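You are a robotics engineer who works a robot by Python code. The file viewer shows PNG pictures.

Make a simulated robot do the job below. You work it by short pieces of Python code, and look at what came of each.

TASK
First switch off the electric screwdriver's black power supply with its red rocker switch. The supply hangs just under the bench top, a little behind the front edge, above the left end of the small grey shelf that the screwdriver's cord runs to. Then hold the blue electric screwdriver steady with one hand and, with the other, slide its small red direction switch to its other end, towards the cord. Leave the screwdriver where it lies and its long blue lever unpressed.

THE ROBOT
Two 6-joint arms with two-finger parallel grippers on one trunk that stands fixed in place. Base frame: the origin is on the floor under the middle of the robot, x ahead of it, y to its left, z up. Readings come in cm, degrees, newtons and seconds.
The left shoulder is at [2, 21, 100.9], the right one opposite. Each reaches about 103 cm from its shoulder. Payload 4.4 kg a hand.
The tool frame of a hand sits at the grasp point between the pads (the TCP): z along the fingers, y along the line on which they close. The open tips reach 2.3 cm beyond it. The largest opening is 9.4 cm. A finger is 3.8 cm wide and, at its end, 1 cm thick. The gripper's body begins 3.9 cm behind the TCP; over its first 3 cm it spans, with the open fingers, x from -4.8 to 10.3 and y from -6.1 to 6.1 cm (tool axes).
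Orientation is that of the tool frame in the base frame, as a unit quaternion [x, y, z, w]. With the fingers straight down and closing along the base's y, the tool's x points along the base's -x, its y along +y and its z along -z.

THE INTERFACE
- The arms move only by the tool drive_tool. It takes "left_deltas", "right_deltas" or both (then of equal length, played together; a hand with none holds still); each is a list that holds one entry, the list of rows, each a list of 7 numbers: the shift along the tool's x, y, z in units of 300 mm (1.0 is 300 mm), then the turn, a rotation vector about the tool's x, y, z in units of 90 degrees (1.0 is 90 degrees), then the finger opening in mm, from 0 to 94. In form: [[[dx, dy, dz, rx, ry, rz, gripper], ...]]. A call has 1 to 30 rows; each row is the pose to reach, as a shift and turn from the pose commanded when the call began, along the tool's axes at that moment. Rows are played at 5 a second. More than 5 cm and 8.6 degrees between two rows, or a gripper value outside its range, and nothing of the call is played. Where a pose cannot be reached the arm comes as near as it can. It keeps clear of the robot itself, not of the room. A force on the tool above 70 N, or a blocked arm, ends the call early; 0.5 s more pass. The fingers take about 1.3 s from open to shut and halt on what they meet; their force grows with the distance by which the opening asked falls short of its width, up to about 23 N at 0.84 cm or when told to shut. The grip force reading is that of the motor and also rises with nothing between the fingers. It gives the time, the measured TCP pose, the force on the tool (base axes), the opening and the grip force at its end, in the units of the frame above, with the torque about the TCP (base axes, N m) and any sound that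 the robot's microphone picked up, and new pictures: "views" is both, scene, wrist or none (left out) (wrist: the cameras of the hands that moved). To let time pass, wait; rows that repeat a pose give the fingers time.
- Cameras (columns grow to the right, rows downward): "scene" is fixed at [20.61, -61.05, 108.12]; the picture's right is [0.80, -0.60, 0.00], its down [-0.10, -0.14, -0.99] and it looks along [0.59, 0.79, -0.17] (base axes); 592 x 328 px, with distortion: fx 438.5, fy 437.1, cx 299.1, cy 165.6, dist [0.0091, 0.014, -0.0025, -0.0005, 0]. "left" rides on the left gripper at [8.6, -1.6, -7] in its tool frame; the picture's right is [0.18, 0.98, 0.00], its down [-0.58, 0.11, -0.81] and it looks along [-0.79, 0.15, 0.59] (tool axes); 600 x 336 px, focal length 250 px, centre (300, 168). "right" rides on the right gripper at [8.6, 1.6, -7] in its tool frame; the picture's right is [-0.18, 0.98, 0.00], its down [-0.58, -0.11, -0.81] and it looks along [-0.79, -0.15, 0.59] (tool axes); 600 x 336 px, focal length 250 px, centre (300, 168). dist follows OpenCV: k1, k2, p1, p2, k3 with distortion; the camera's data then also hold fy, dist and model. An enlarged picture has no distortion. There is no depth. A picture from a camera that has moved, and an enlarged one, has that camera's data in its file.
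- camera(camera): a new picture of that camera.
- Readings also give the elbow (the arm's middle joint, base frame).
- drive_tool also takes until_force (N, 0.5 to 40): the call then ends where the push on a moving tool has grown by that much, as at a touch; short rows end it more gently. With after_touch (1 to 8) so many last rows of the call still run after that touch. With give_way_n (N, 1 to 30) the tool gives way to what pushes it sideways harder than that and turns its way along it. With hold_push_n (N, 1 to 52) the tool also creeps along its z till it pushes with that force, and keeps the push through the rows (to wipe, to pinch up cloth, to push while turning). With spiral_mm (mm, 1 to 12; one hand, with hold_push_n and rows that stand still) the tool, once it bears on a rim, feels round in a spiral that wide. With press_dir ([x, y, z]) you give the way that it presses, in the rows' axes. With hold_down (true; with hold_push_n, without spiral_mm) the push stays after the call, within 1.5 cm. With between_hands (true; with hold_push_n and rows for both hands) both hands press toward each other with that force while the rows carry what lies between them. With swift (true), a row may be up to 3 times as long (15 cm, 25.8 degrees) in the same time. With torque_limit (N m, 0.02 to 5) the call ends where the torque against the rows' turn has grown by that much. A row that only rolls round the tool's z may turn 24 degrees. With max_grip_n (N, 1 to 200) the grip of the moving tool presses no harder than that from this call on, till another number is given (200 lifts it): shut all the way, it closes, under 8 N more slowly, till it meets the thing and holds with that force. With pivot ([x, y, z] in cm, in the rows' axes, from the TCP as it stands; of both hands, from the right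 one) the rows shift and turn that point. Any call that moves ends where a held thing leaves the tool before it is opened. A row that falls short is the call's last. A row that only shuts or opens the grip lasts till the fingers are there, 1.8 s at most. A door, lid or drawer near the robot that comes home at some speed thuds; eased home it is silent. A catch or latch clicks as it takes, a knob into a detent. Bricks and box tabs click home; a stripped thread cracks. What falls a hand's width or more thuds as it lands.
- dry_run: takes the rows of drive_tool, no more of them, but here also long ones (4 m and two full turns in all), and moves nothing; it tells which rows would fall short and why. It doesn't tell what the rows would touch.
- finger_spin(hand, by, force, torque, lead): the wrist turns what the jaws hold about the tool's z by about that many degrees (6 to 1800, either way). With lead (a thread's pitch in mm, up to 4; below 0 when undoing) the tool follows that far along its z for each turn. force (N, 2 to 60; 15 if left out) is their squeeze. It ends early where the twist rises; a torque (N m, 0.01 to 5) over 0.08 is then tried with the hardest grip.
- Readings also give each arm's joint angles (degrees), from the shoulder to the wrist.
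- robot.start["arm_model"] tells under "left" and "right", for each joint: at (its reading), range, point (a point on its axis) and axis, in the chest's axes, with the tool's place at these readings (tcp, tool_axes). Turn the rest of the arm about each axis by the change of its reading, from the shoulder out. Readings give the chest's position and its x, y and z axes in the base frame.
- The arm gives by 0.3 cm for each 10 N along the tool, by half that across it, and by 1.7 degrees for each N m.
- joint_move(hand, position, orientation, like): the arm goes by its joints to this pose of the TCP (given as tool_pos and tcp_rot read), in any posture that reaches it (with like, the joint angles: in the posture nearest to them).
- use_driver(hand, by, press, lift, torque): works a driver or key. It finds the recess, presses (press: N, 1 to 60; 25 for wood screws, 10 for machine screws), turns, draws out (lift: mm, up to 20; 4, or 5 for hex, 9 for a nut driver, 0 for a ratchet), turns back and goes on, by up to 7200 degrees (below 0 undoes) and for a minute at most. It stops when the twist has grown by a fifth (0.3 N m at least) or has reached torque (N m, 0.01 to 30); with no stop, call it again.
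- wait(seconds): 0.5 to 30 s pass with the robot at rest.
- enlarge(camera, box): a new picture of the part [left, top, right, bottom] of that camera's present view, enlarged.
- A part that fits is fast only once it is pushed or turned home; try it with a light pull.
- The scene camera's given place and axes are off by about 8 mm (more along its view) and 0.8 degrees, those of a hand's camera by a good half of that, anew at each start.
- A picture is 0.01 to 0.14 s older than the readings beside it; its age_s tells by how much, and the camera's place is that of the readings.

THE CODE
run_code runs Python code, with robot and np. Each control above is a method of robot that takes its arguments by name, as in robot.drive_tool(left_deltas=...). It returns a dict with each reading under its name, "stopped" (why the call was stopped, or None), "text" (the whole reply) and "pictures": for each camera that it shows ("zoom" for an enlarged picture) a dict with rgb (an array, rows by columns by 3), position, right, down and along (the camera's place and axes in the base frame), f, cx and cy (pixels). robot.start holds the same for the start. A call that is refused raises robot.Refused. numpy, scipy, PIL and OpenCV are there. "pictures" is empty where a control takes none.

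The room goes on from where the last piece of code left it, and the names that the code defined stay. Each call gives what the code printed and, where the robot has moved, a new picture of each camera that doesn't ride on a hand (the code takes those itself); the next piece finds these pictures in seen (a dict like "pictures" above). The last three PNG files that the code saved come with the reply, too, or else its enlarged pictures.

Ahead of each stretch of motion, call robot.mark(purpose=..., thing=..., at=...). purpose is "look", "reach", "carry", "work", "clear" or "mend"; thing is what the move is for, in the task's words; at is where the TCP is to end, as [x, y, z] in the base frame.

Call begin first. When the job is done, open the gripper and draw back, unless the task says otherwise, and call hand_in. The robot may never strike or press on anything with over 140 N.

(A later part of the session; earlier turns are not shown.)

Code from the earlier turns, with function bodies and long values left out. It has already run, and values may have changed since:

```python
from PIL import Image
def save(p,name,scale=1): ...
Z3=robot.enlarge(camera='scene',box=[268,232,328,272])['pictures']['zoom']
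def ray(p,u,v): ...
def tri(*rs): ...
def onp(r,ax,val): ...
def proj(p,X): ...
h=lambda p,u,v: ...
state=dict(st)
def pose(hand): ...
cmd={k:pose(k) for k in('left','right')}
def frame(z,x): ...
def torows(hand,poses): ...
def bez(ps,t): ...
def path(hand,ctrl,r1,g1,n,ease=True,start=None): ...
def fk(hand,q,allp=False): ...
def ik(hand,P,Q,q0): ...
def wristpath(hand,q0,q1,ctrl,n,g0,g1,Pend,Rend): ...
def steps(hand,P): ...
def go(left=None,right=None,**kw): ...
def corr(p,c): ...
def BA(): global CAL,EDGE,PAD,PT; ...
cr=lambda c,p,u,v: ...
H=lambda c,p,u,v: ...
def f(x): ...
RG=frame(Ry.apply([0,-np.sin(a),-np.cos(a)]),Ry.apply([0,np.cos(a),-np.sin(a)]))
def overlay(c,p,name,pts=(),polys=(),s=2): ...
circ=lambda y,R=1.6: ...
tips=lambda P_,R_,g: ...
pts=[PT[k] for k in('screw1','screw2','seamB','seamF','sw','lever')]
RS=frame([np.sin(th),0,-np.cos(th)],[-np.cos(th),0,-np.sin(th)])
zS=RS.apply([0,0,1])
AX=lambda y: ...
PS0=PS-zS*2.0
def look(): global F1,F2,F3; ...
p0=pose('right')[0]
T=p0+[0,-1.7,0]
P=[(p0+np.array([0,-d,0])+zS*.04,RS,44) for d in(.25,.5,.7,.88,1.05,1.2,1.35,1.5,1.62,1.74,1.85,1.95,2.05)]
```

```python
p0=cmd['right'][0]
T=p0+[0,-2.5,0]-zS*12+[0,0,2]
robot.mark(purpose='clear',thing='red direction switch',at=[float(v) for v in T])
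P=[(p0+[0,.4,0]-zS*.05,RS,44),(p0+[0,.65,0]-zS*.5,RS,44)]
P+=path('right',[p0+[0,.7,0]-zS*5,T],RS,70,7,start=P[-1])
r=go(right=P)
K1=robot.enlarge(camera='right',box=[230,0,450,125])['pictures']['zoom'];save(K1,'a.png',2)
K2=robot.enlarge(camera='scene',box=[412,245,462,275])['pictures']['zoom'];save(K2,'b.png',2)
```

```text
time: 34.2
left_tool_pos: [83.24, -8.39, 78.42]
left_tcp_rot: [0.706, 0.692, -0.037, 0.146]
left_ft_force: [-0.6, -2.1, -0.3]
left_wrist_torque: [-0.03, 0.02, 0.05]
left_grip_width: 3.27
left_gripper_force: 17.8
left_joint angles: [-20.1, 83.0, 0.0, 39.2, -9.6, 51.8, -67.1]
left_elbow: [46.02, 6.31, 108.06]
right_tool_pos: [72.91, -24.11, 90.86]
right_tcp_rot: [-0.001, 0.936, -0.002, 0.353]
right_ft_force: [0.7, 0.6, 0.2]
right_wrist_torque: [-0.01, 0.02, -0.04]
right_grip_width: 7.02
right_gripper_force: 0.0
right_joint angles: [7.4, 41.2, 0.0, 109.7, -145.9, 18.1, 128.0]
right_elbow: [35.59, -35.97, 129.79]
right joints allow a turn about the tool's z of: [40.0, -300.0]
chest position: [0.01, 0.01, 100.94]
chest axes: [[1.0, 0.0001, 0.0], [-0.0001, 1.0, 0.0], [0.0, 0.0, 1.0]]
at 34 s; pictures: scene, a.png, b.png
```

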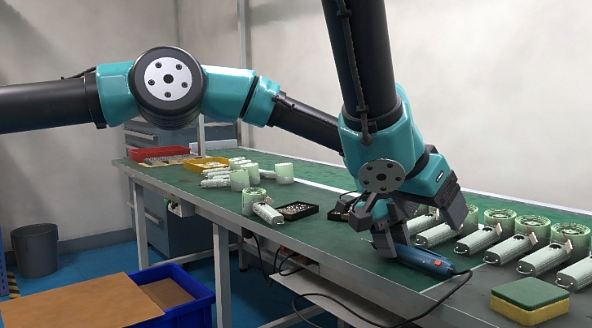

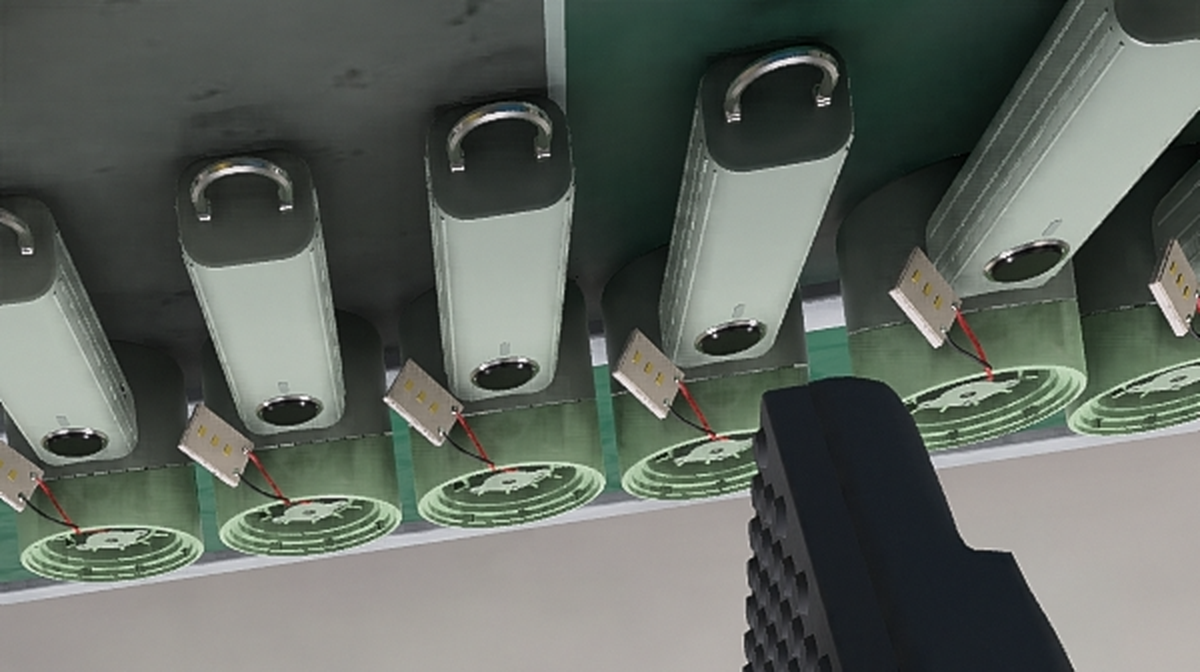

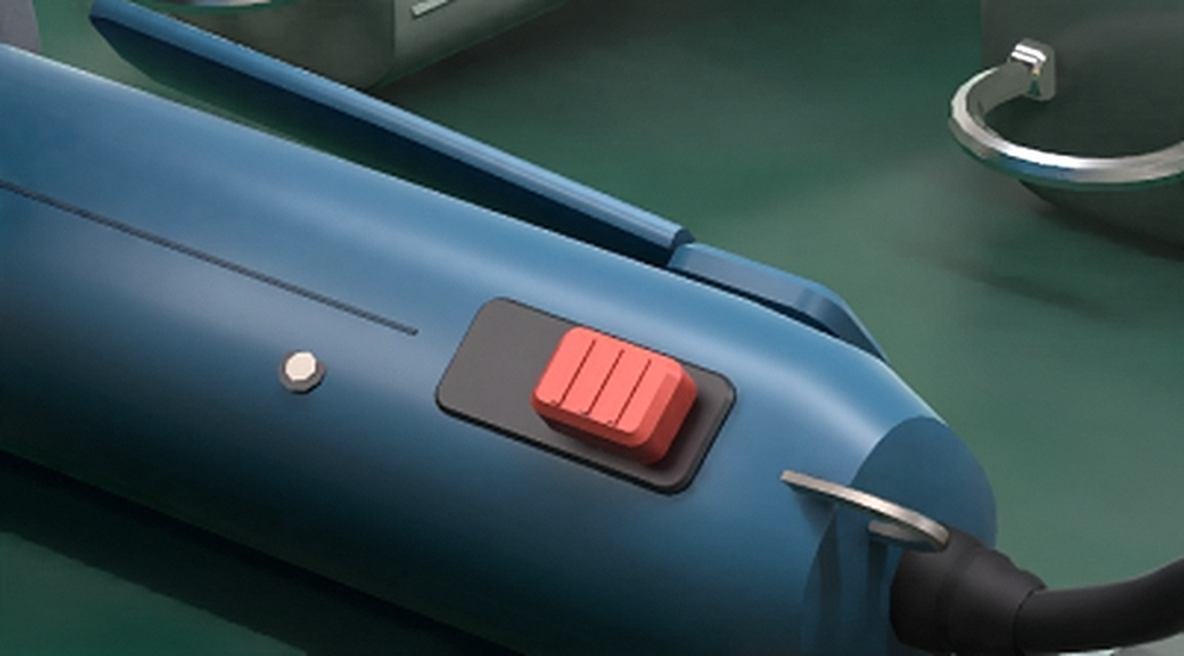

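```python
p0=cmd['left'][0];zG=RG.apply([0,0,1])
T=p0-zG*11+[-6,4,2]
robot.mark(purpose='clear',thing='blue electric screwdriver',at=[float(v) for v in T])
P=[(p0,RG,48)]
P+=path('left',[p0-zG*7,T],RG,80,9,start=P[-1])
r=go(left=P)
K1=robot.enlarge(camera='scene',box=[366,232,466,287])['pictures']['zoom'];overlay('s',K1,'a.png',pts)
K2=robot.enlarge(camera='scene',box=[268,232,328,272])['pictures']['zoom']
Image.fromarray(np.hstack([Z3['rgb'],K2['rgb']])).save('b.png')
save(robot.camera(camera='scene')['pictures']['scene'],'c.png',2)
```

```text
time: 37.0
left_tool_pos: [75.39, -1.4, 91.03]
left_tcp_rot: [0.705, 0.693, -0.034, 0.148]
left_ft_force: [0.5, -0.7, -0.8]
left_wrist_torque: [-0.01, 0.04, -0.01]
left_grip_width: 8.07
left_gripper_force: 0.0
left_joint angles: [-20.6, 57.9, 0.0, 74.3, -11.9, 41.6, -63.5]
left_elbow: [41.24, 14.38, 125.87]
right_tool_pos: [72.93, -24.06, 90.86]
right_tcp_rot: [0.0, 0.936, -0.003, 0.353]
right_ft_force: [0.2, -1.0, -0.7]
right_wrist_torque: [-0.01, -0.01, -0.01]
right_grip_width: 7.02
right_gripper_force: 0.1
right_joint angles: [7.3, 41.2, 0.0, 109.6, -145.8, 18.1, 128.0]
right_elbow: [35.67, -35.76, 130.11]
left joints allow a turn about the tool's z of: [100.0, -230.0]
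chest position: [0.01, 0.01, 100.94]
chest axes: [[1.0, 0.0, 0.0], [0.0, 1.0, 0.0], [0.0, 0.0, 1.0]]
at 37 s; pictures: scene, a.png, b.png, c.png
```

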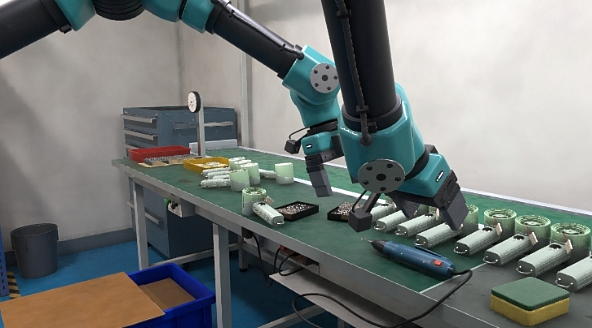

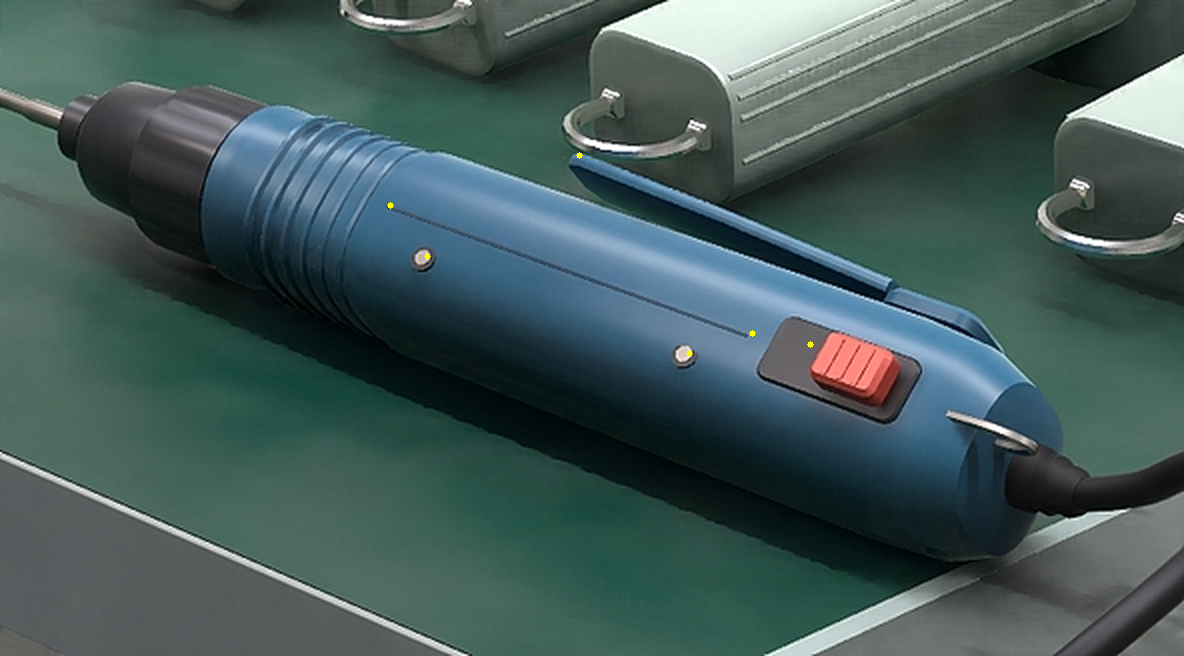

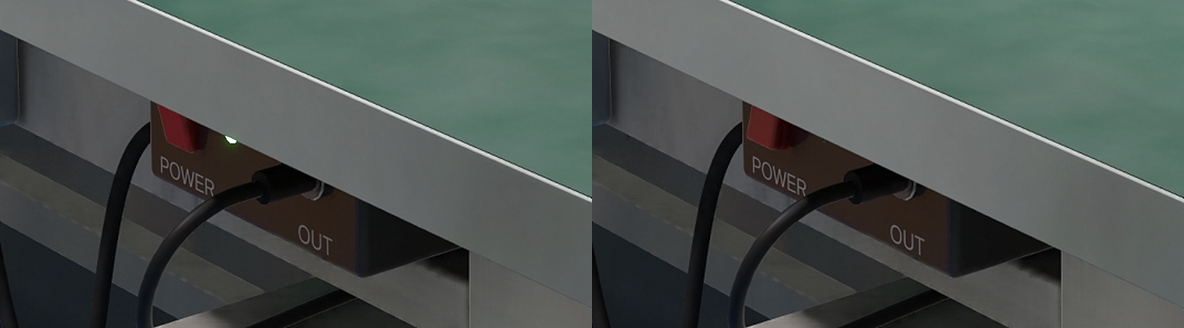

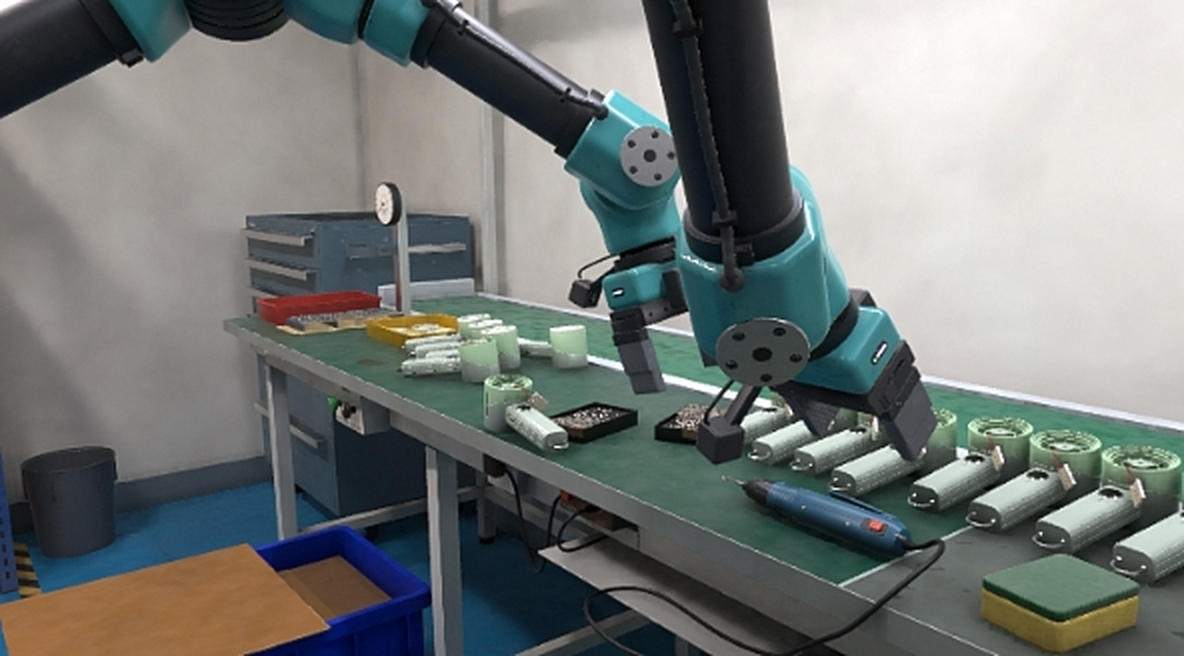

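Request:
hand_in()

```text
Handed in.
```

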